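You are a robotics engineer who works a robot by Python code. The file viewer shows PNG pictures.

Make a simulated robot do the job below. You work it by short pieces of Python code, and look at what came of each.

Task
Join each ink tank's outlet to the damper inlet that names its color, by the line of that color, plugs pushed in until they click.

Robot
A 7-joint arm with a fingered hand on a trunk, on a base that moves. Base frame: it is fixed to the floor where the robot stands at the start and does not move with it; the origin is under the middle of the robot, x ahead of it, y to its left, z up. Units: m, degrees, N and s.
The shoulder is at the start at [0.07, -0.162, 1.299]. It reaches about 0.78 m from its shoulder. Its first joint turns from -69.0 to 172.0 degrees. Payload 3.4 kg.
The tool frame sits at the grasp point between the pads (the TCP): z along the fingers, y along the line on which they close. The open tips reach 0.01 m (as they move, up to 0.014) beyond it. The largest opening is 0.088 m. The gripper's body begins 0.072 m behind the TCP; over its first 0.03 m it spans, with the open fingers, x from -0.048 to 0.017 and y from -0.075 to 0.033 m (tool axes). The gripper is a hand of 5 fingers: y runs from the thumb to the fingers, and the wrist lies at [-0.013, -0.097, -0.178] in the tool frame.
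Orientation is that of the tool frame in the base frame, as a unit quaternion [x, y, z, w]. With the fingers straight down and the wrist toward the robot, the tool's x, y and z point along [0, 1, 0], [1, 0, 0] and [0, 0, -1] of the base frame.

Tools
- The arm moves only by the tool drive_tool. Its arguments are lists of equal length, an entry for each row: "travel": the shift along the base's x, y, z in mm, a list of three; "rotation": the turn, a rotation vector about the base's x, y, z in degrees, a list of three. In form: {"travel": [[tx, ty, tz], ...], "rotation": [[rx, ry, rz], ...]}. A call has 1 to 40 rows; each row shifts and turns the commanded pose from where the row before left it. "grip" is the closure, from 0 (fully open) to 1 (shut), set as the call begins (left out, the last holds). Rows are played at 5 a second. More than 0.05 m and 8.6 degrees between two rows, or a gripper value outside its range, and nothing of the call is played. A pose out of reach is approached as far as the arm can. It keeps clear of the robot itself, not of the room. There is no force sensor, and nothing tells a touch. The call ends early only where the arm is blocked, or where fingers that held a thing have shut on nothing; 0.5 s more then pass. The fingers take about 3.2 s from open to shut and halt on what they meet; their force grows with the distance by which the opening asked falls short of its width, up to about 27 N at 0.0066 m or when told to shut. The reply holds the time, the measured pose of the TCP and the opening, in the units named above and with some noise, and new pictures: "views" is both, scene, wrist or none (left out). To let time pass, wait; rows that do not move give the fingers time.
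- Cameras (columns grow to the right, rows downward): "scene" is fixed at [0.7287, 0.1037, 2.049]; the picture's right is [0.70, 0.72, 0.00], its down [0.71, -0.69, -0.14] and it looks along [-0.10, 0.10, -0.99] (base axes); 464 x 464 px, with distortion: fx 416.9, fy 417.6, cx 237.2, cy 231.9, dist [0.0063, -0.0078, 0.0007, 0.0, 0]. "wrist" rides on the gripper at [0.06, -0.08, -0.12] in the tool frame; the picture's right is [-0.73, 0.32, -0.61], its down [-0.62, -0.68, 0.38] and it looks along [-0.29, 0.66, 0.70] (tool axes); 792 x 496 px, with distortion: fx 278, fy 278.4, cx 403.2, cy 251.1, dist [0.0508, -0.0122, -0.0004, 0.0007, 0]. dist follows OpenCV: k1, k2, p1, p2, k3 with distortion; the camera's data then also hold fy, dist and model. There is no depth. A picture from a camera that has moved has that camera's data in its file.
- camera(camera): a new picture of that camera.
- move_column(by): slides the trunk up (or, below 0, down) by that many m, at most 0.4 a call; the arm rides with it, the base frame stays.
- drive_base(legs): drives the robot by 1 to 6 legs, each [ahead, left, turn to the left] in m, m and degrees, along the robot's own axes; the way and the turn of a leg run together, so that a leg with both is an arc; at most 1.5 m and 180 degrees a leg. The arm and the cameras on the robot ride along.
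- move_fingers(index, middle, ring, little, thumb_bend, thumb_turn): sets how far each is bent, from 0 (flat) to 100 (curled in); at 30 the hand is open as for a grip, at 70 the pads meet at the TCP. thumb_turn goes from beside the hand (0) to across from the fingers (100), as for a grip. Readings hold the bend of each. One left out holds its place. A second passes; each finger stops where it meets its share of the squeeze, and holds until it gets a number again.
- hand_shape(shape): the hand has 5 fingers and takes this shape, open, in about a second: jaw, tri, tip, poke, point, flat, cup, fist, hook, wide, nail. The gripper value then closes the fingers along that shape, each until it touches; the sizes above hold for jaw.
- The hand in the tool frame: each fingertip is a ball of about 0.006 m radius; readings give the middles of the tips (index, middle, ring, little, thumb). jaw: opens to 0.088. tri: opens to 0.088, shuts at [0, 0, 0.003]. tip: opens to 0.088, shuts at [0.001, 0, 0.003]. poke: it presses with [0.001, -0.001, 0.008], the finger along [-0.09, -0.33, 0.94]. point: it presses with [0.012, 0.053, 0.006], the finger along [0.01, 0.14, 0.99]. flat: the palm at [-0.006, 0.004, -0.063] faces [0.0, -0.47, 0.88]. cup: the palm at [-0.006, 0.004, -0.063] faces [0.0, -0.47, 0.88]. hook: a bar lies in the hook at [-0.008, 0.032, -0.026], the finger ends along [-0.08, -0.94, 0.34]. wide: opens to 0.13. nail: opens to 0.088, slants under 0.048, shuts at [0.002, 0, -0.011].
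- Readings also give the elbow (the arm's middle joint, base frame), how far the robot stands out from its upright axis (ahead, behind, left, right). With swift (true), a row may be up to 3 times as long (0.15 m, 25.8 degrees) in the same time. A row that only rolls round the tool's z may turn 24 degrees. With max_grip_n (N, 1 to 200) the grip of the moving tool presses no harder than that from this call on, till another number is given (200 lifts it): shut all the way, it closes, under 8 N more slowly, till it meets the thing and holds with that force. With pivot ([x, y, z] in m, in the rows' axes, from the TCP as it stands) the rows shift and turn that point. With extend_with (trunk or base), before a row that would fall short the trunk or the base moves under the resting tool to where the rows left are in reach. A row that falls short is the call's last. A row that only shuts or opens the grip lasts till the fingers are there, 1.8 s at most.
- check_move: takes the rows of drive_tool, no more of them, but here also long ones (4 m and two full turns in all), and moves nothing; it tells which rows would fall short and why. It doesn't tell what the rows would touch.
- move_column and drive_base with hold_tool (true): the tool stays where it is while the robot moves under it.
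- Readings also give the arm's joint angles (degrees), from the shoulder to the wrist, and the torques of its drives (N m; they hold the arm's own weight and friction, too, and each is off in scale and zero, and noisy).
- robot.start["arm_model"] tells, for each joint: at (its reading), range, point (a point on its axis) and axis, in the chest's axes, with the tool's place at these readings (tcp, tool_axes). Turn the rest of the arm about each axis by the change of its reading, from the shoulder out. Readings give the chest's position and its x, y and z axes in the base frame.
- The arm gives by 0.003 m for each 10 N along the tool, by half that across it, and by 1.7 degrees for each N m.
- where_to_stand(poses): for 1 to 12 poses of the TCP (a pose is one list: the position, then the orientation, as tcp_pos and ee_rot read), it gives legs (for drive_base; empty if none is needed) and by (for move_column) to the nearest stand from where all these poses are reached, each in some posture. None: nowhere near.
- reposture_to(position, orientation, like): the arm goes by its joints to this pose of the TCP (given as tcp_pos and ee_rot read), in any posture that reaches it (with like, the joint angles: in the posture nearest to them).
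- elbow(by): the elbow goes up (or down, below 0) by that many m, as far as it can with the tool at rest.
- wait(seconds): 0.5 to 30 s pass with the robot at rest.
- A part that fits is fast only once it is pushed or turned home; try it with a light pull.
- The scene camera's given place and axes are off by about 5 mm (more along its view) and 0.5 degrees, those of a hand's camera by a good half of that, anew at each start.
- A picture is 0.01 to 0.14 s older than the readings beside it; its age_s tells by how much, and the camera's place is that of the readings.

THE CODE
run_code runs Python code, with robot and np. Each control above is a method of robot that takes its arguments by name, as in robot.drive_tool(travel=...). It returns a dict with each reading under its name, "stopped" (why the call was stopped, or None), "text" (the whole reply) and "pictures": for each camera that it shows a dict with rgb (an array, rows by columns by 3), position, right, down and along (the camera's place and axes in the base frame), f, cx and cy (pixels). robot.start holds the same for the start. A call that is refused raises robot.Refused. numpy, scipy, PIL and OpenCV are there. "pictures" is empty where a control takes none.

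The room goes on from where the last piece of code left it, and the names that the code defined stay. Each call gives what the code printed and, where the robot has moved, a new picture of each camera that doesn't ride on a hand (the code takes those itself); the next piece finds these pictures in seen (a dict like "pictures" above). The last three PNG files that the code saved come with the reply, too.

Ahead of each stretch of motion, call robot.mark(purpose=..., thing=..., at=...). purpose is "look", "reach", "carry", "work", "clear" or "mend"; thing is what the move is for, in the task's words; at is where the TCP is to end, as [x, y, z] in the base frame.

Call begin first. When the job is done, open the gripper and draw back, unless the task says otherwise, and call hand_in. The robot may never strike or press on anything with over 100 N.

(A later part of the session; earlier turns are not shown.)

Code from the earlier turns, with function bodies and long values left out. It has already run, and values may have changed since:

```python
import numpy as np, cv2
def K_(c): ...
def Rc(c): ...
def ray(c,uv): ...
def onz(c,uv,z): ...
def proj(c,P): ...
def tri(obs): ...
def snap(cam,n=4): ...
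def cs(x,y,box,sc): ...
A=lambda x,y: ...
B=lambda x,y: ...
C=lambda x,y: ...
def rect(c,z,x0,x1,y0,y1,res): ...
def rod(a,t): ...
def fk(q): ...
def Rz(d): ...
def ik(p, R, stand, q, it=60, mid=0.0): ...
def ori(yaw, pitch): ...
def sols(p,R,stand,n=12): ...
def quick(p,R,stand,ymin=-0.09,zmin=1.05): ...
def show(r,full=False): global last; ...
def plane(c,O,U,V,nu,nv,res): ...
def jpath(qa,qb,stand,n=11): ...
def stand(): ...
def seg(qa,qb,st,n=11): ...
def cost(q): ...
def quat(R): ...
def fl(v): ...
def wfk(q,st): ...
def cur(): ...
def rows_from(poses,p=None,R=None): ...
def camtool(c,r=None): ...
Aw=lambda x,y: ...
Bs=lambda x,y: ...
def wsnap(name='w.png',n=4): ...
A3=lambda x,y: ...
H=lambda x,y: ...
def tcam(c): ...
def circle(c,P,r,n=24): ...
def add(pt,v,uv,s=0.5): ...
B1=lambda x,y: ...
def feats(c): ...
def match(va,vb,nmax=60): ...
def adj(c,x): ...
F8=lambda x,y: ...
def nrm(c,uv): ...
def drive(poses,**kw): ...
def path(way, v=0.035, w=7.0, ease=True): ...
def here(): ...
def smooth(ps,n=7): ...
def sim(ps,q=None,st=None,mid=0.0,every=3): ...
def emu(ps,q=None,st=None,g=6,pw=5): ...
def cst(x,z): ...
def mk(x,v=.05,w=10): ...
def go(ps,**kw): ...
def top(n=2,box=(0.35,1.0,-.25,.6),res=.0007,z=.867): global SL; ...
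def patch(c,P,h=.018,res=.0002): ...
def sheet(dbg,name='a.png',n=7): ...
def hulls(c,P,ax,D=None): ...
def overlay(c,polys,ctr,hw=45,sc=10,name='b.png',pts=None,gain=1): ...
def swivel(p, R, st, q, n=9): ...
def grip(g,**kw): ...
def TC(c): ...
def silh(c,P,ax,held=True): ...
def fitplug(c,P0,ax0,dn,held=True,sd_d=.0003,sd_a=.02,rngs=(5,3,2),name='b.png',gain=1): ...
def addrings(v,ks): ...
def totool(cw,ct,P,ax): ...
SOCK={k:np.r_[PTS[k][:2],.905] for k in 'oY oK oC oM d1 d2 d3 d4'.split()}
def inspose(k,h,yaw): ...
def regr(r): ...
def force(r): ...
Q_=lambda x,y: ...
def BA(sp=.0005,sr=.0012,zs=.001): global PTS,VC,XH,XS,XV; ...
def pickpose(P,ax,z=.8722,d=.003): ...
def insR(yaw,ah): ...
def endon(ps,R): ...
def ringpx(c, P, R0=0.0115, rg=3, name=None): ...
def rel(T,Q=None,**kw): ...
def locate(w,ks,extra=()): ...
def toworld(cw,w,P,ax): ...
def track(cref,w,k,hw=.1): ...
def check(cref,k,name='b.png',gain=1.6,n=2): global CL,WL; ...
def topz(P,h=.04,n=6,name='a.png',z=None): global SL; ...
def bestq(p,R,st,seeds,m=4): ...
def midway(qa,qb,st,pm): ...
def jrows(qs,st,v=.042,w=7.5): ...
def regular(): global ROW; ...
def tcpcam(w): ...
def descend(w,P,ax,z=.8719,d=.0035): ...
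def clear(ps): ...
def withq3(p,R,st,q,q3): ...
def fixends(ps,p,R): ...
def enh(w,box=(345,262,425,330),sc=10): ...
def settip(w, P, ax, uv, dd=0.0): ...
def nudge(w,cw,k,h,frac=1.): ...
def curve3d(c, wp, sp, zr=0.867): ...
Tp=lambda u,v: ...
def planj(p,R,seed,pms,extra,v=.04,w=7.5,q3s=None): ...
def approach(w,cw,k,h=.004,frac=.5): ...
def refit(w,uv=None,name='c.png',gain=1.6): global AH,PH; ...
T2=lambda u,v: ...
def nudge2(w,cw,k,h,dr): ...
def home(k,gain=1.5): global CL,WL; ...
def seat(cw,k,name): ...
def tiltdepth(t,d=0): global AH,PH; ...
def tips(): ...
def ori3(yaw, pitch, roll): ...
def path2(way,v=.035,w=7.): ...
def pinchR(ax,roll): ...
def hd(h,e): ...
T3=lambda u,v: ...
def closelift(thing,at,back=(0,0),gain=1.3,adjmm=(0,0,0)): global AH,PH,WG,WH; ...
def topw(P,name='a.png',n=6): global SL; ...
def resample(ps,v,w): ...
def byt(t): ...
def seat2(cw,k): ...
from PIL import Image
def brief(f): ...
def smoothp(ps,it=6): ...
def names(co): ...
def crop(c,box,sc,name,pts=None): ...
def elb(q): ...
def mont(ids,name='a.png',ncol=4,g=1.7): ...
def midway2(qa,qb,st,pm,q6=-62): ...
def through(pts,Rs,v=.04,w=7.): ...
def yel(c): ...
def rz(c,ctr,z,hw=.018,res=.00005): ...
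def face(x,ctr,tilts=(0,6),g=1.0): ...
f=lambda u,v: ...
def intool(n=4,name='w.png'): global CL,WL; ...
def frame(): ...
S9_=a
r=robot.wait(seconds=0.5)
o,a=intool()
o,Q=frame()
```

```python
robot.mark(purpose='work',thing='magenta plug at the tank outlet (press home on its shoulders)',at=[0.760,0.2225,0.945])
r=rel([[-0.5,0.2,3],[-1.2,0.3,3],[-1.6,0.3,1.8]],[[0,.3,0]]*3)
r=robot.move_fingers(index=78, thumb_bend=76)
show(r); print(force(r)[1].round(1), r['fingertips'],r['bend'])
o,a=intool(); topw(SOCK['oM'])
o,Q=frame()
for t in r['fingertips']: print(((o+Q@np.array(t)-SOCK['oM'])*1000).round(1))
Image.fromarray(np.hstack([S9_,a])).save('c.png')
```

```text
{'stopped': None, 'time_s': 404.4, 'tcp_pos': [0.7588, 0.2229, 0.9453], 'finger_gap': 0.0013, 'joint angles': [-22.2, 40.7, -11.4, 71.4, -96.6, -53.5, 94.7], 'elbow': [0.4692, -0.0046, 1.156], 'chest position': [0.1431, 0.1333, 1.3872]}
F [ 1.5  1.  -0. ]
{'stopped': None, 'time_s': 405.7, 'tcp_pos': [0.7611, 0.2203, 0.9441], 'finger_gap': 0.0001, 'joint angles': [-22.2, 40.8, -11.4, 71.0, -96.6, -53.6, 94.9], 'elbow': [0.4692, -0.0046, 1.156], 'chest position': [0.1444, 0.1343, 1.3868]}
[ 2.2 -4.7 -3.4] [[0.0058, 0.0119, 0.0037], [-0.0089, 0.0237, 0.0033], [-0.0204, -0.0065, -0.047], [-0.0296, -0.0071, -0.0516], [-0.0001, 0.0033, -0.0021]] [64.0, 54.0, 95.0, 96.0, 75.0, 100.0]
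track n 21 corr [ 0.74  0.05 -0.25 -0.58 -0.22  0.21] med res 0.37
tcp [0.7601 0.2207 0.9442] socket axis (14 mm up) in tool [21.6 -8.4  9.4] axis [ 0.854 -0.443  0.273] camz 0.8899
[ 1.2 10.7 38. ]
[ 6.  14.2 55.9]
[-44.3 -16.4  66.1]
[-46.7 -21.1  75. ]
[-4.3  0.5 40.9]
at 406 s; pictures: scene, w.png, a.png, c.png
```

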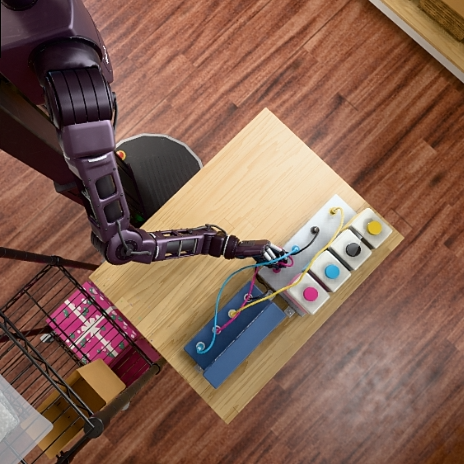

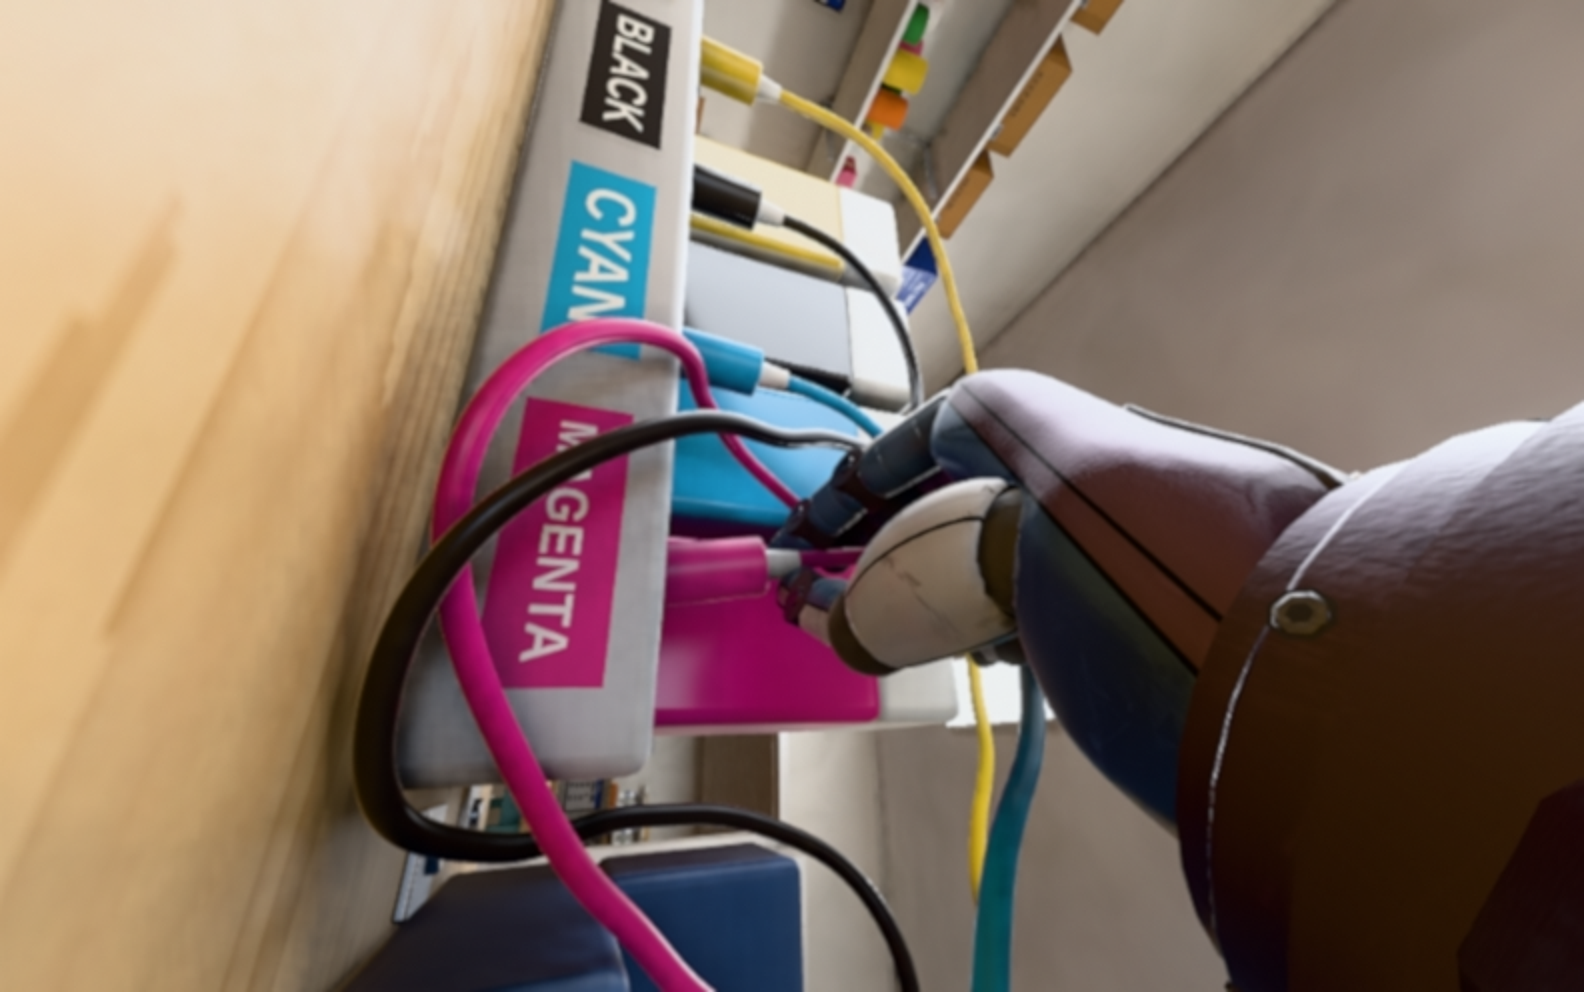

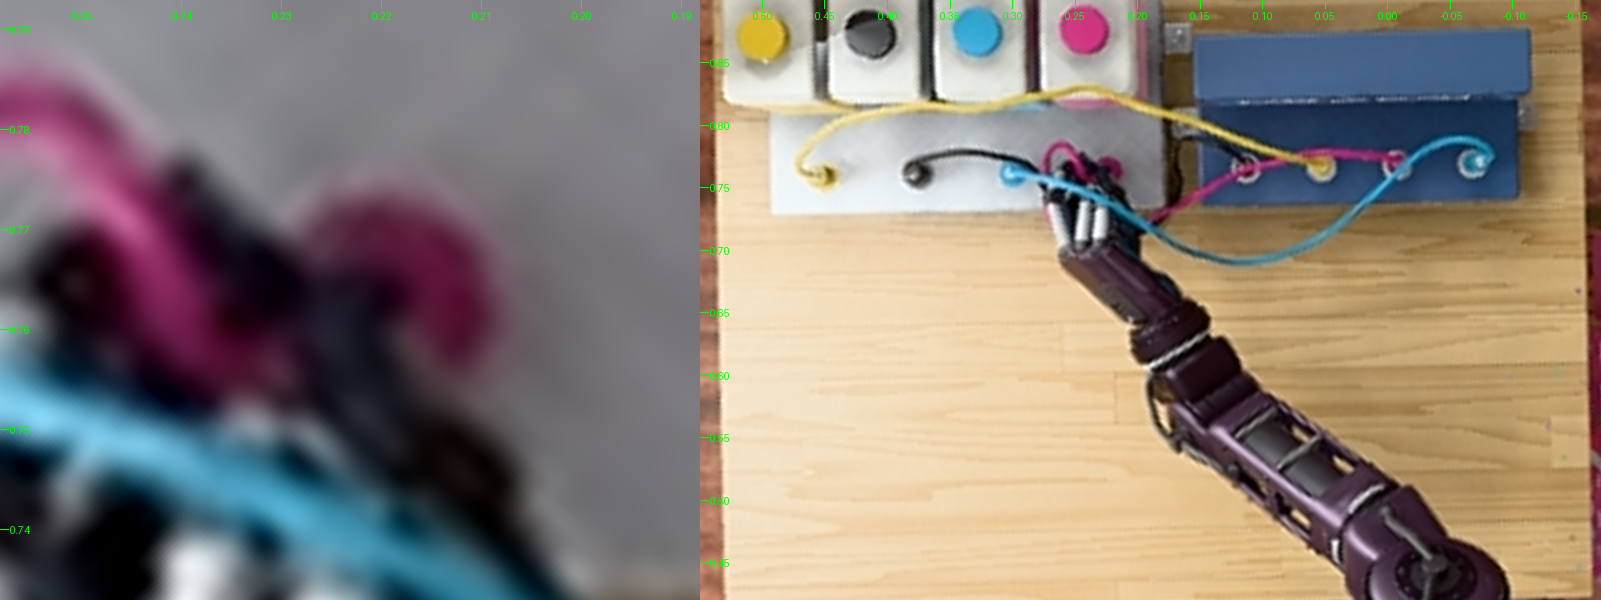

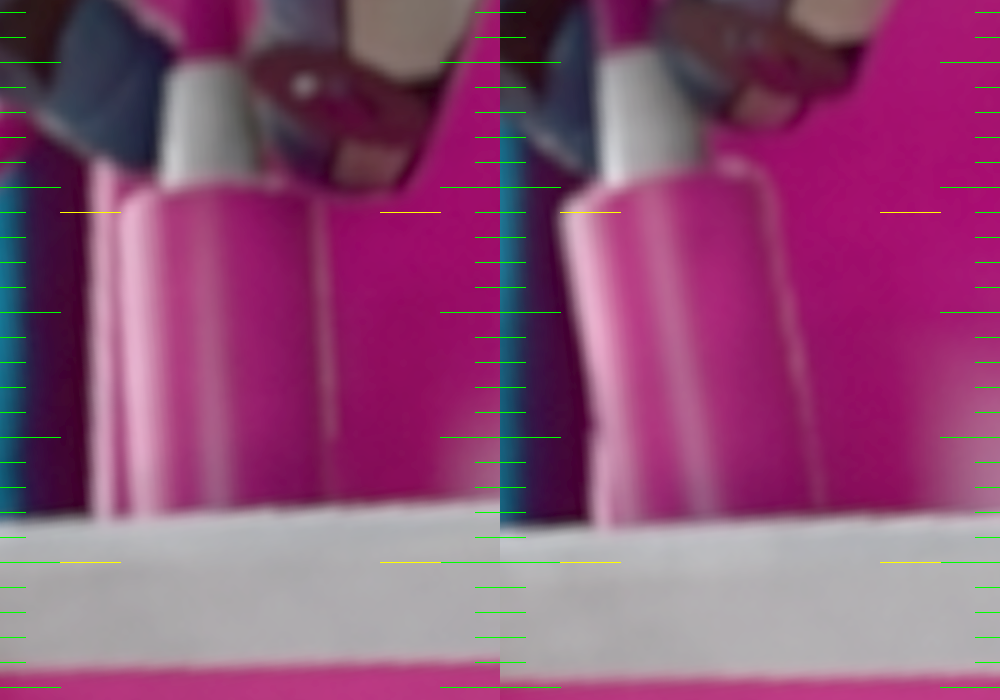

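```python
r=rel([[1.6,-4,-1],[1.4,-3.5,-1.5],[0.5,-0.8,-1.5]])
print(r['fingertips'],r['bend'])
o,a=intool(); topw(SOCK['oM'])
o,Q=frame()
for t in r['fingertips']: print(((o+Q@np.array(t)-SOCK['oM'])*1000).round(1))
Image.fromarray(np.hstack([S9_,a])).save('c.png')
```

```text
{'stopped': None, 'time_s': 406.7, 'tcp_pos': [0.763, 0.2132, 0.9418], 'finger_gap': 0.0001, 'joint angles': [-22.2, 41.2, -12.0, 69.2, -97.6, -54.3, 97.5], 'elbow': [0.4696, -0.0051, 1.1568], 'chest position': [0.1433, 0.1362, 1.3885]}
F [ 0.2 -0.4  2.5]
[[0.0062, 0.0129, 0.0045], [-0.0089, 0.0237, 0.0033], [-0.0204, -0.0065, -0.047], [-0.0296, -0.0071, -0.0516], [0.0004, 0.0072, -0.0038]] [61.0, 54.0, 95.0, 96.0, 75.0, 100.0]
track n 22 corr [ 0.31 -0.6  -0.32 -1.67  0.13  0.24] med res 0.26
tcp [0.7619 0.2145 0.9427] socket axis (14 mm up) in tool [23.7 -2.6  7.1] axis [ 0.853 -0.446  0.272] camz 0.888
[ 3.8  5.5 36.5]
[ 7.7  8.  54.5]
[-42.5 -22.9  64.5]
[-44.9 -27.6  73.3]
[-3.7 -2.1 41.1]
at 407 s; pictures: scene, w.png, a.png, c.png
```

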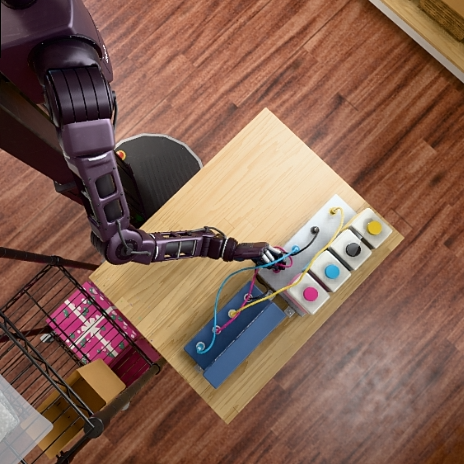

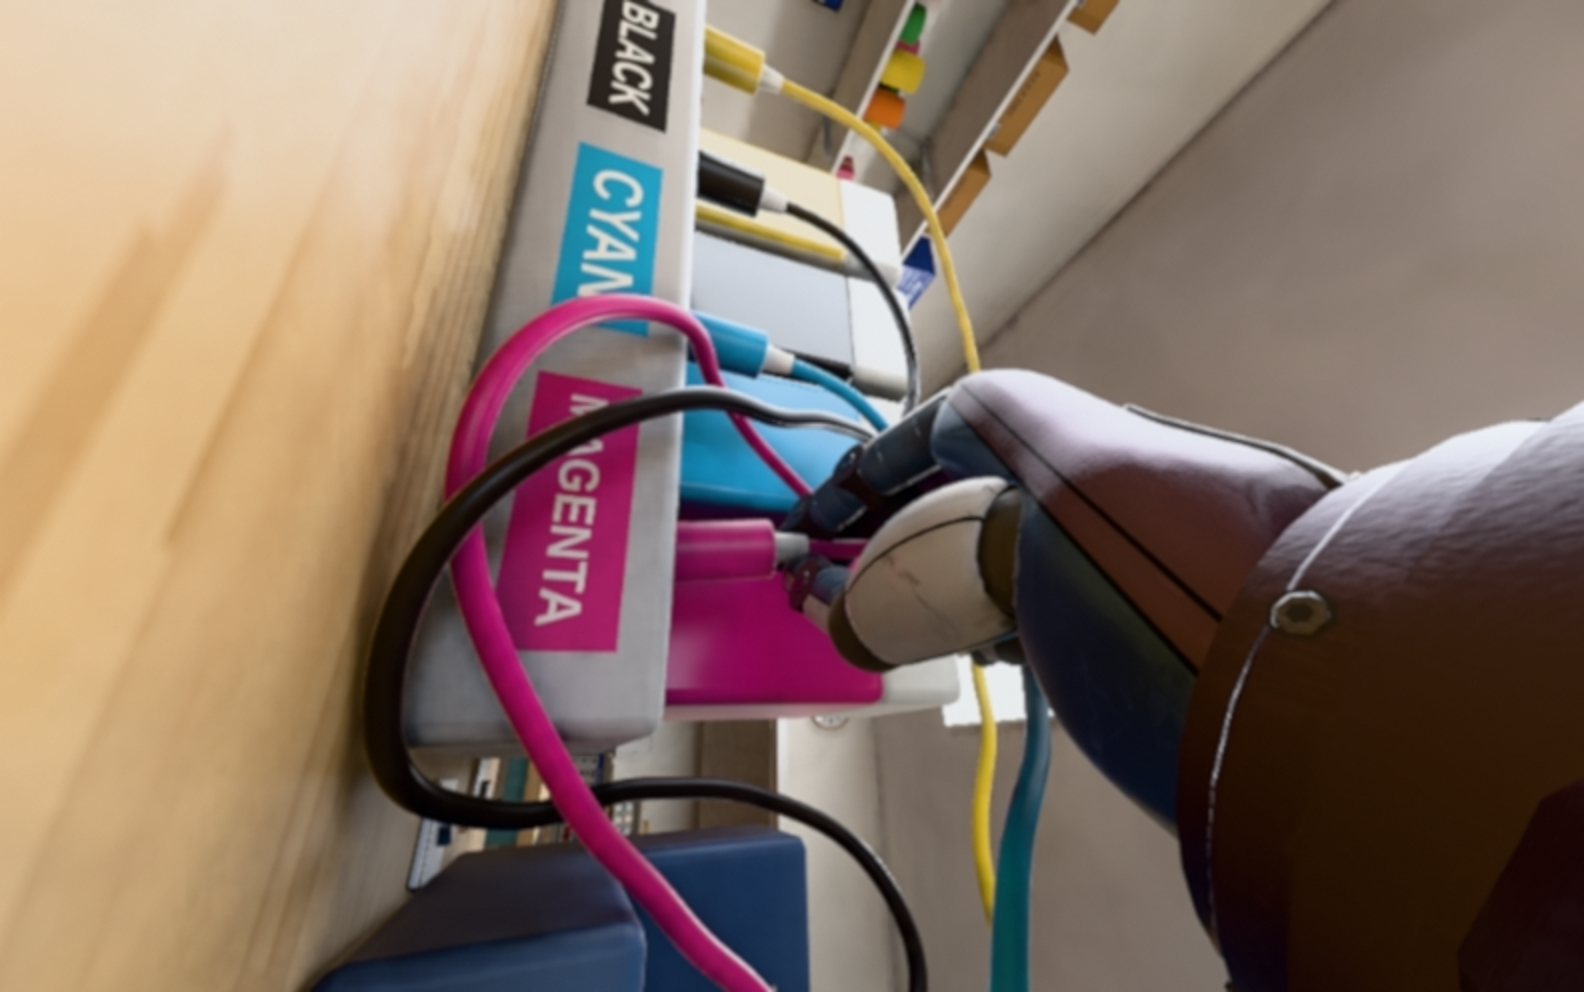

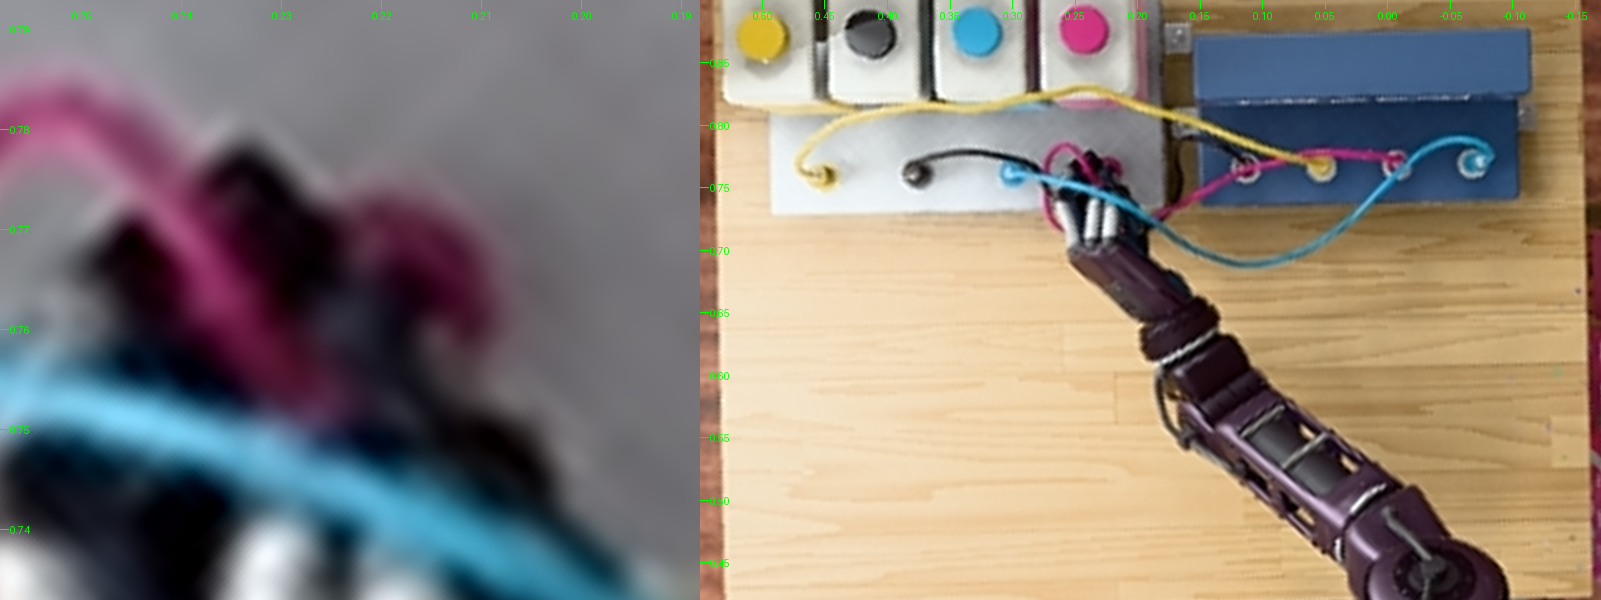

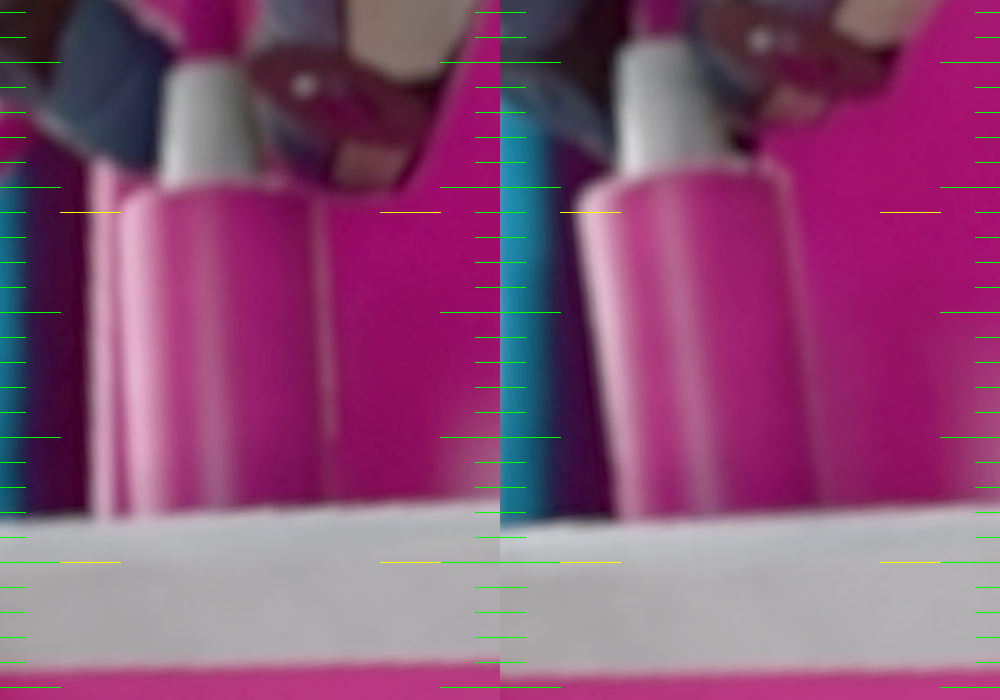

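```python
r=rel([[2.8,-2,0],[2.7,-2,-1],[0.5,-0.3,-2.5]])
print(r['fingertips'],r['bend'])
def look():
    global o,a,Q
    o,a=intool(); topw(SOCK['oM'])
    o,Q=frame()
    for t in (r['fingertips'][0],r['fingertips'][4]): print(((o+Q@np.array(t)-SOCK['oM'])*1000).round(1))
    Image.fromarray(np.hstack([S9_,a])).save('c.png')
look()
```

```text
{'stopped': None, 'time_s': 407.5, 'tcp_pos': [0.7696, 0.2087, 0.9399], 'finger_gap': 0.0001, 'joint angles': [-21.2, 41.5, -12.6, 66.7, -98.5, -54.5, 99.9], 'elbow': [0.4744, -0.0056, 1.1591], 'chest position': [0.1405, 0.1349, 1.3864]}
F [0.2 0.7 5.9]
[[0.0059, 0.0141, 0.005], [-0.0089, 0.0237, 0.0033], [-0.0204, -0.0065, -0.047], [-0.0296, -0.0071, -0.0516], [-0.0001, 0.0082, -0.0048]] [61.0, 54.0, 95.0, 96.0, 76.0, 100.0]
track n 20 corr [ 0.45 -0.01 -0.96 -1.42  0.02 -0.12] med res 0.28
tcp [0.7678 0.2103 0.9409] socket axis (14 mm up) in tool [25.5  1.   0.7] axis [ 0.853 -0.448  0.268] camz 0.8857
[10.5  2.2 35.4]
[ 1.5 -5.6 40.5]
at 408 s; pictures: scene, w.png, a.png, c.png
```

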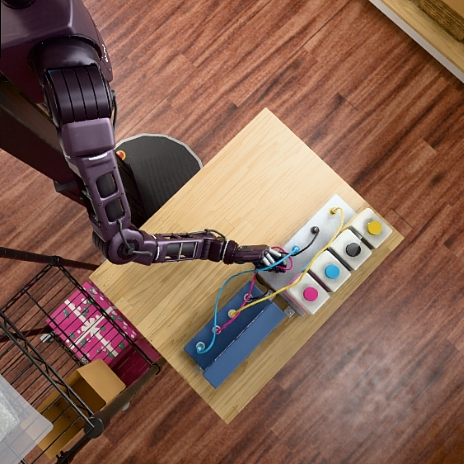

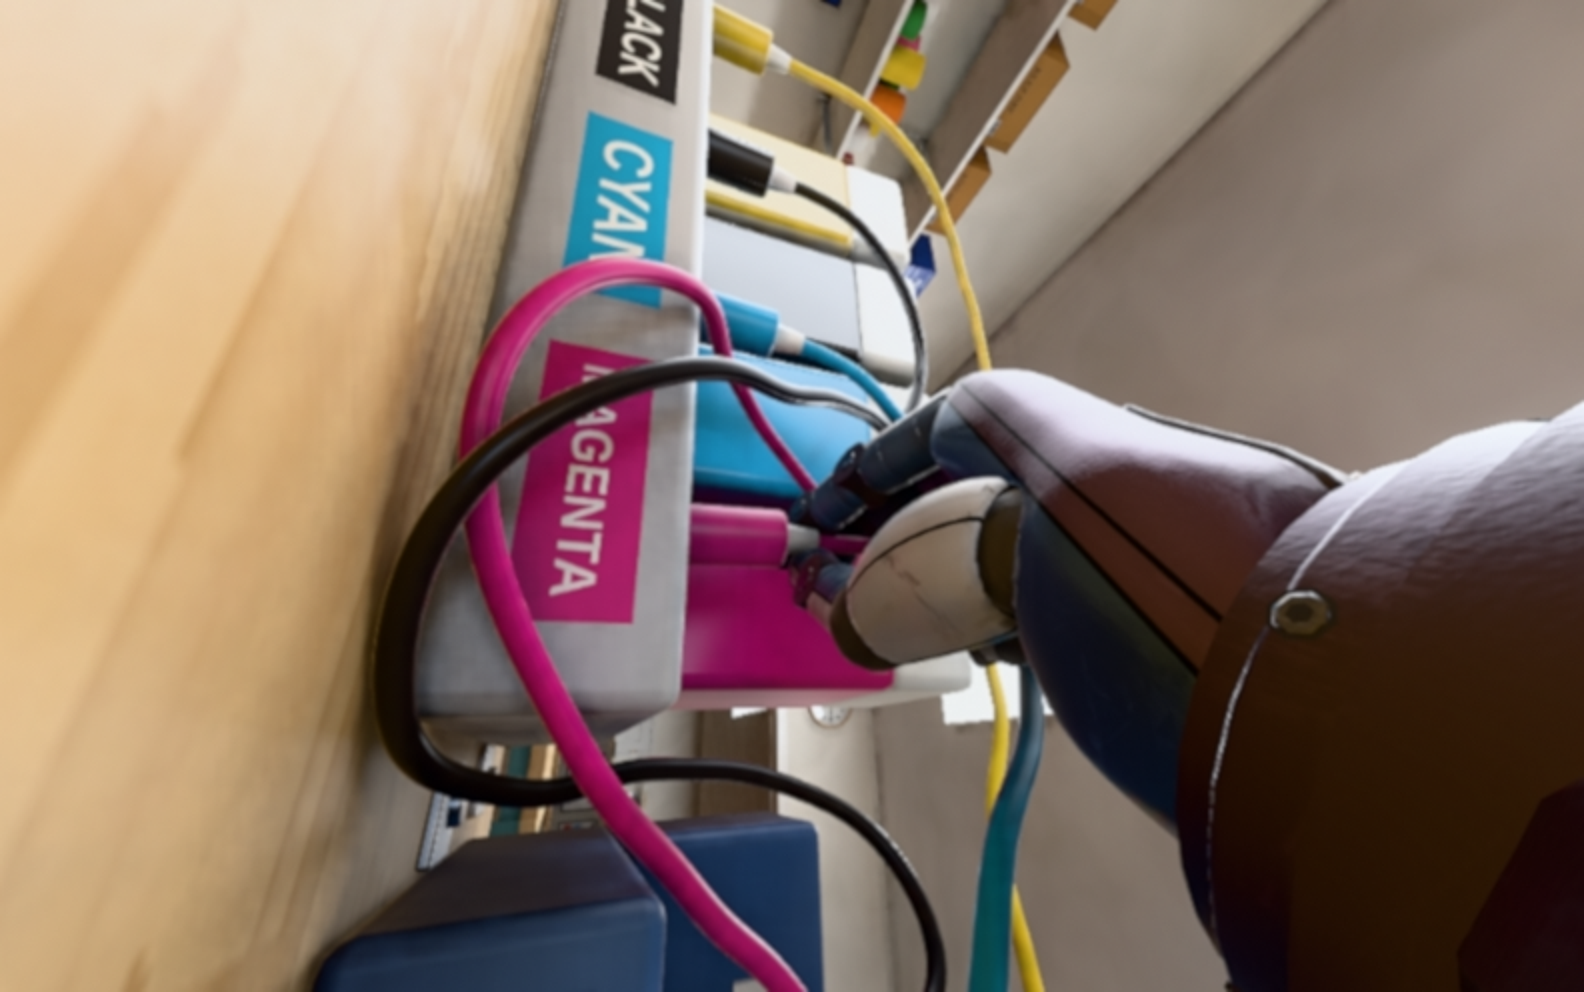

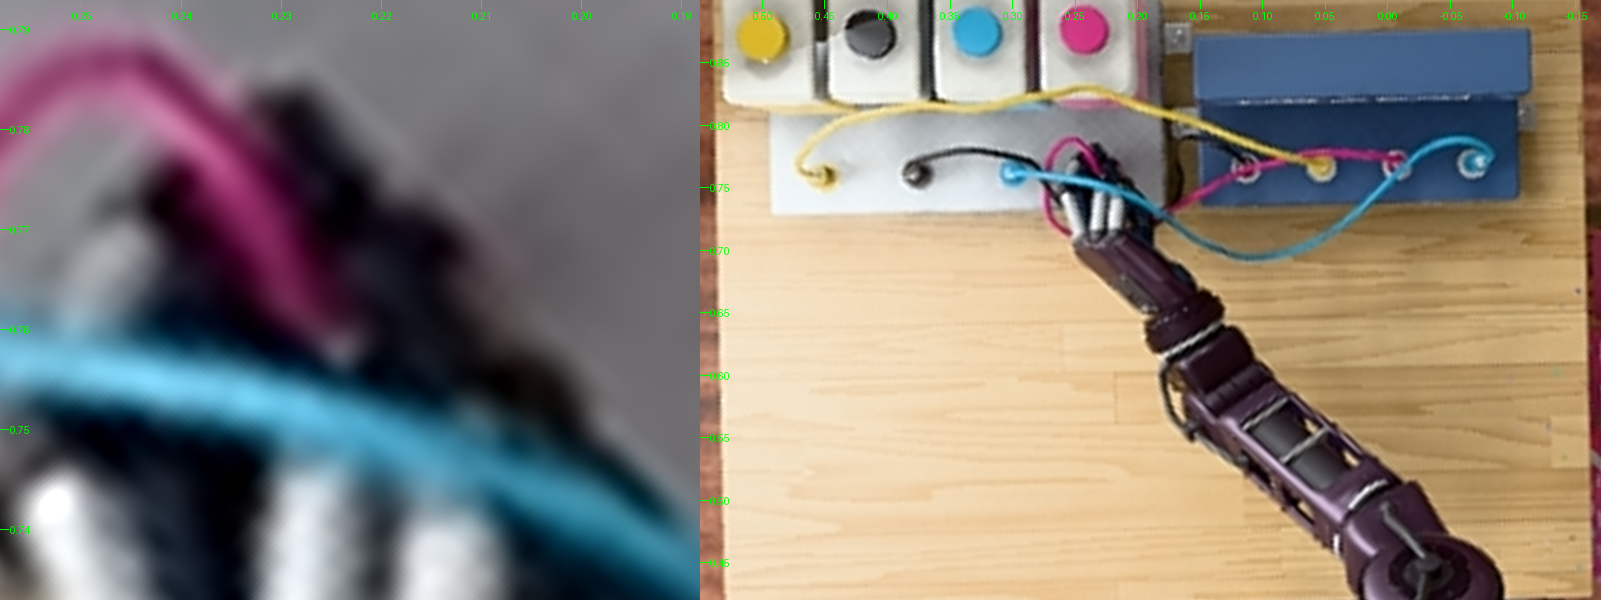

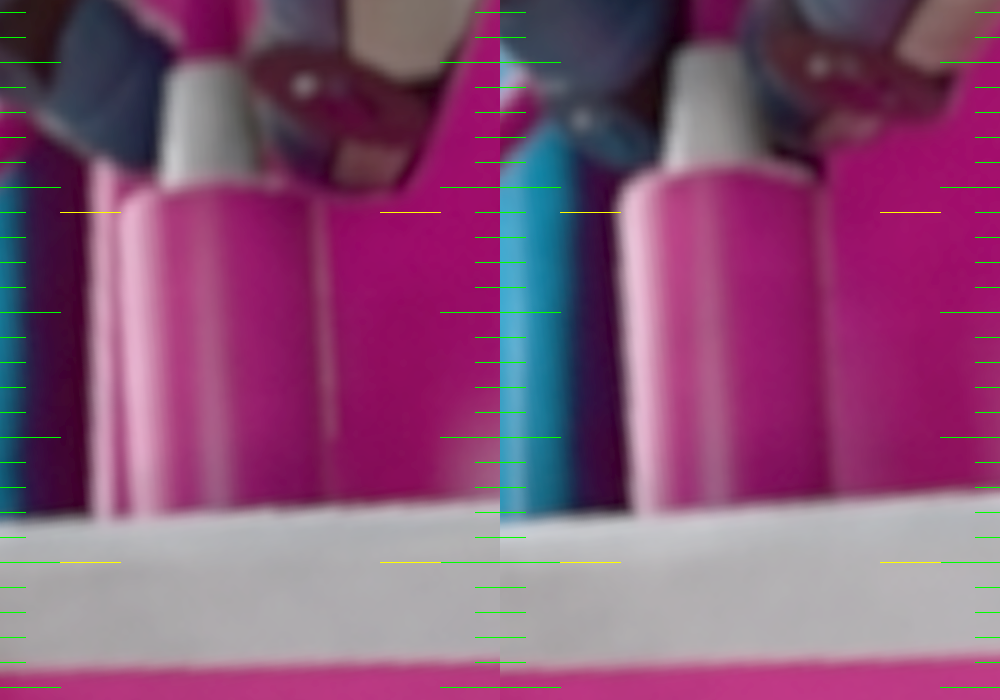

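```python
r=rel([[0.9,-0.3,-1.5],[0.8,-0.3,-1.5],[0.5,-0.2,-1.5]],[[0,.2,0]]*3)
print(r['fingertips'],r['bend'])
look()
```

```text
{'stopped': None, 'time_s': 408.6, 'tcp_pos': [0.7716, 0.2077, 0.9333], 'finger_gap': 0.0001, 'joint angles': [-20.2, 41.5, -13.4, 64.8, -99.2, -54.2, 101.6], 'elbow': [0.4778, 0.0015, 1.1568], 'chest position': [0.1429, 0.1371, 1.3867]}
F [2.6 2.7 7. ]
[[0.0059, 0.0114, 0.0035], [-0.0089, 0.0237, 0.0033], [-0.0204, -0.0065, -0.047], [-0.0296, -0.0071, -0.0516], [0.0031, -0.0003, 0.0001]] [64.0, 54.0, 95.0, 96.0, 75.0, 100.0]
track n 21 corr [ 1.37 -0.48 -0.81 -1.83 -0.23  0.25] med res 0.27
tcp [0.7713 0.2105 0.9354] socket axis (14 mm up) in tool [21.5  2.8 -3.9] axis [ 0.851 -0.447  0.277] camz 0.8815
[12.1  0.1 29.1]
[  7.7 -11.5  27.2]
at 409 s; pictures: scene, w.png, a.png, c.png
```

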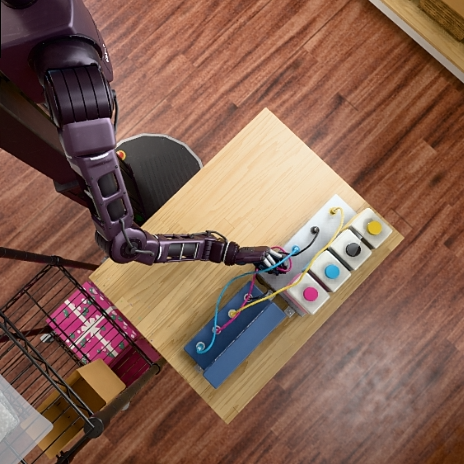

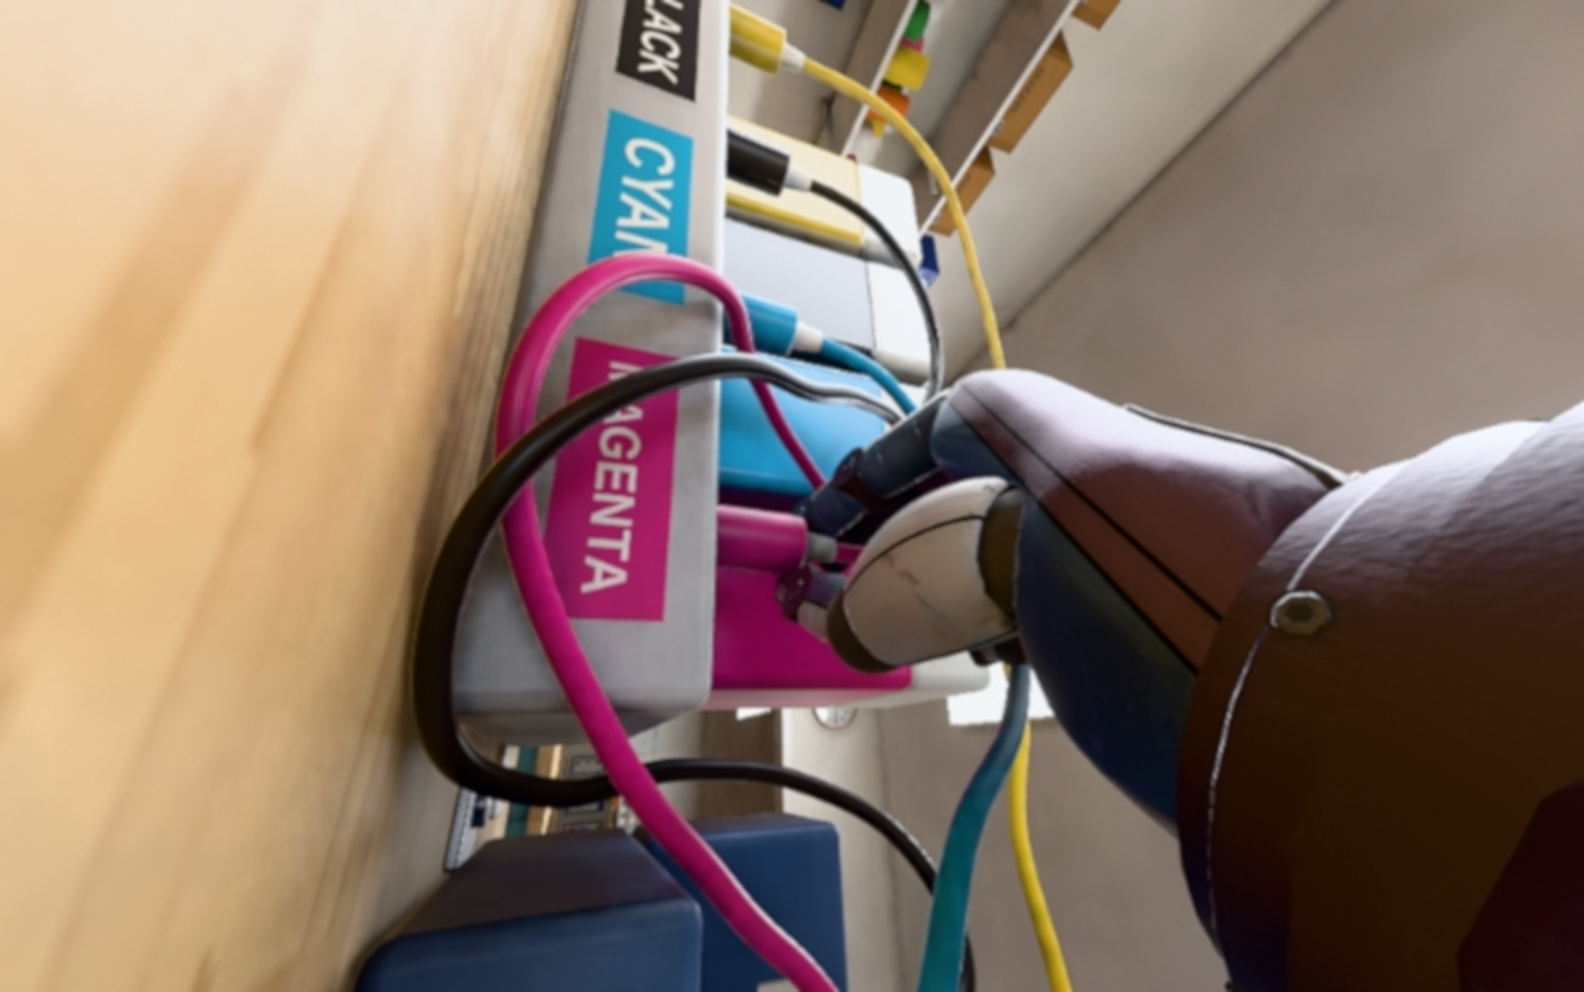

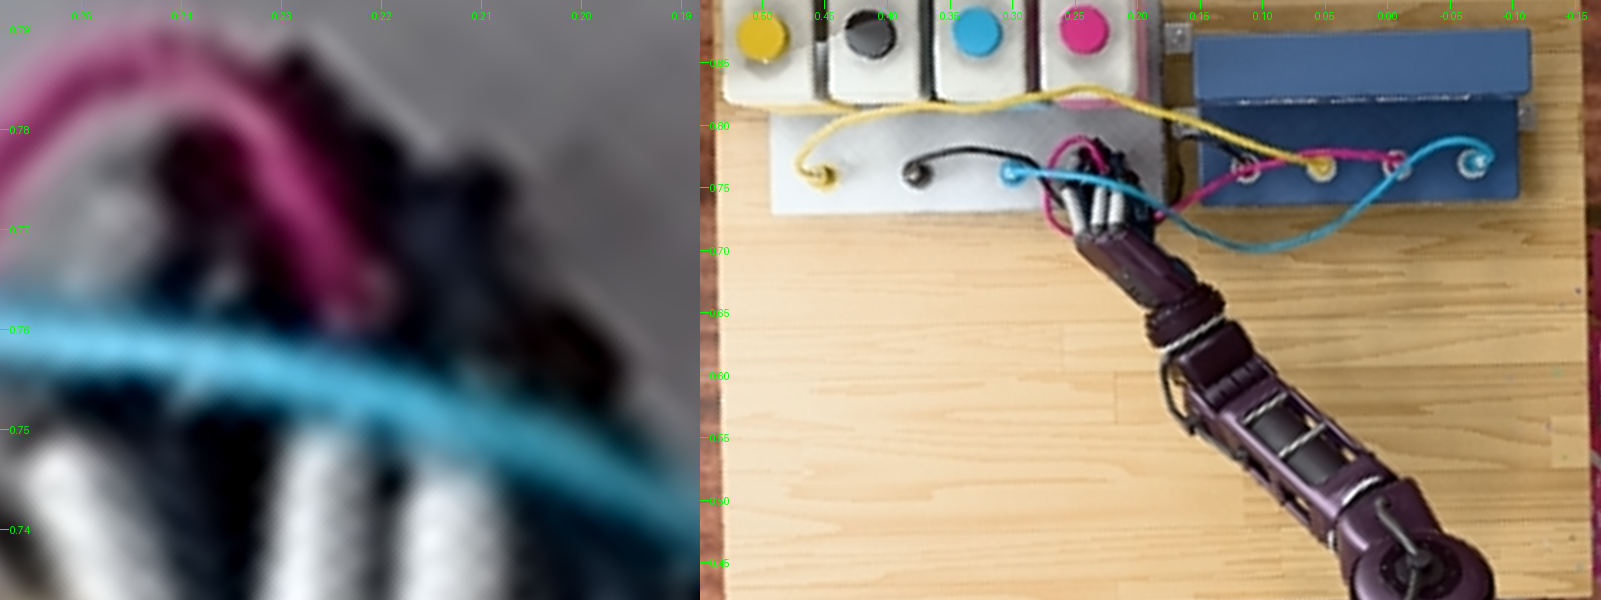

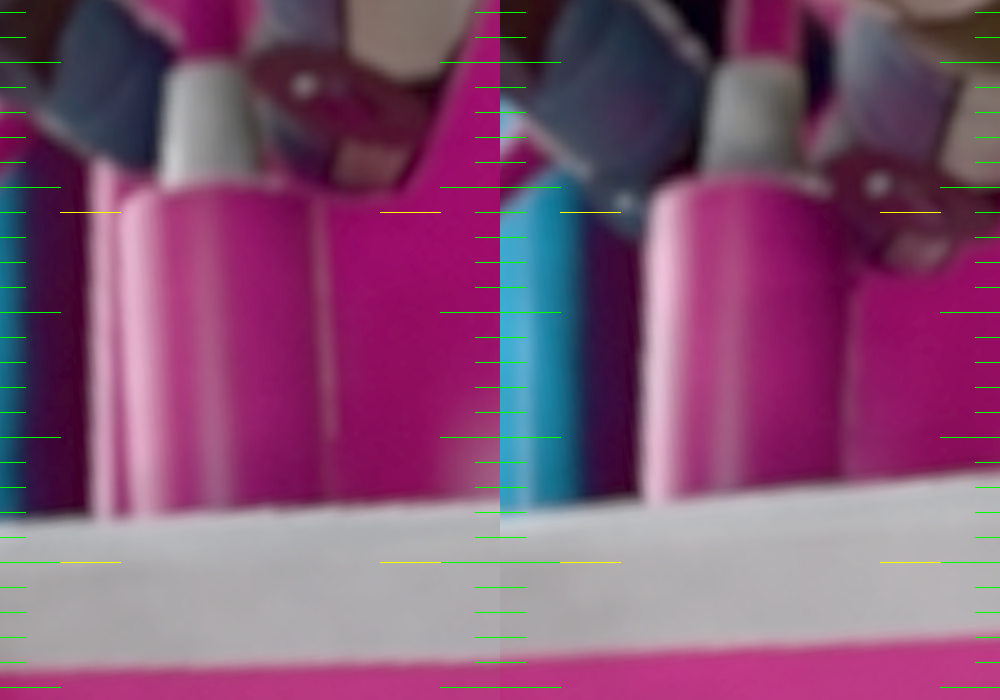

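```python
S10_=a
r=rel([[-1.5,1.2,-1.5],[-1.2,0.8,-1.5],[-0.5,0.3,-1.5]],[[0,.45,0]]*3)
print(r['fingertips'],r['bend'])
S9_=S10_
look()
```

```text
{'stopped': None, 'time_s': 409.7, 'tcp_pos': [0.7702, 0.2099, 0.9319], 'finger_gap': 0.0001, 'joint angles': [-20.3, 41.5, -13.3, 65.4, -98.2, -53.2, 101.1], 'elbow': [0.473, 0.0014, 1.1575], 'chest position': [0.1407, 0.1347, 1.3871]}
F [ 5.4 -1.1  9.1]
[[0.0056, 0.014, 0.0053], [-0.0089, 0.0237, 0.0033], [-0.0204, -0.0065, -0.047], [-0.0296, -0.0071, -0.0516], [-0.0004, 0.0063, -0.0032]] [61.0, 54.0, 95.0, 96.0, 77.0, 100.0]
track n 23 corr [-1.25 -0.52 -1.16 -1.49  1.28  1.05] med res 0.27
tcp [0.7698 0.2105 0.9318] socket axis (14 mm up) in tool [18.2  4.6 -3.1] axis [ 0.844 -0.443  0.302] camz 0.8816
[12.8  2.2 26.2]
[ 5.  -7.2 30.4]
at 410 s; pictures: scene, w.png, a.png, c.png
```

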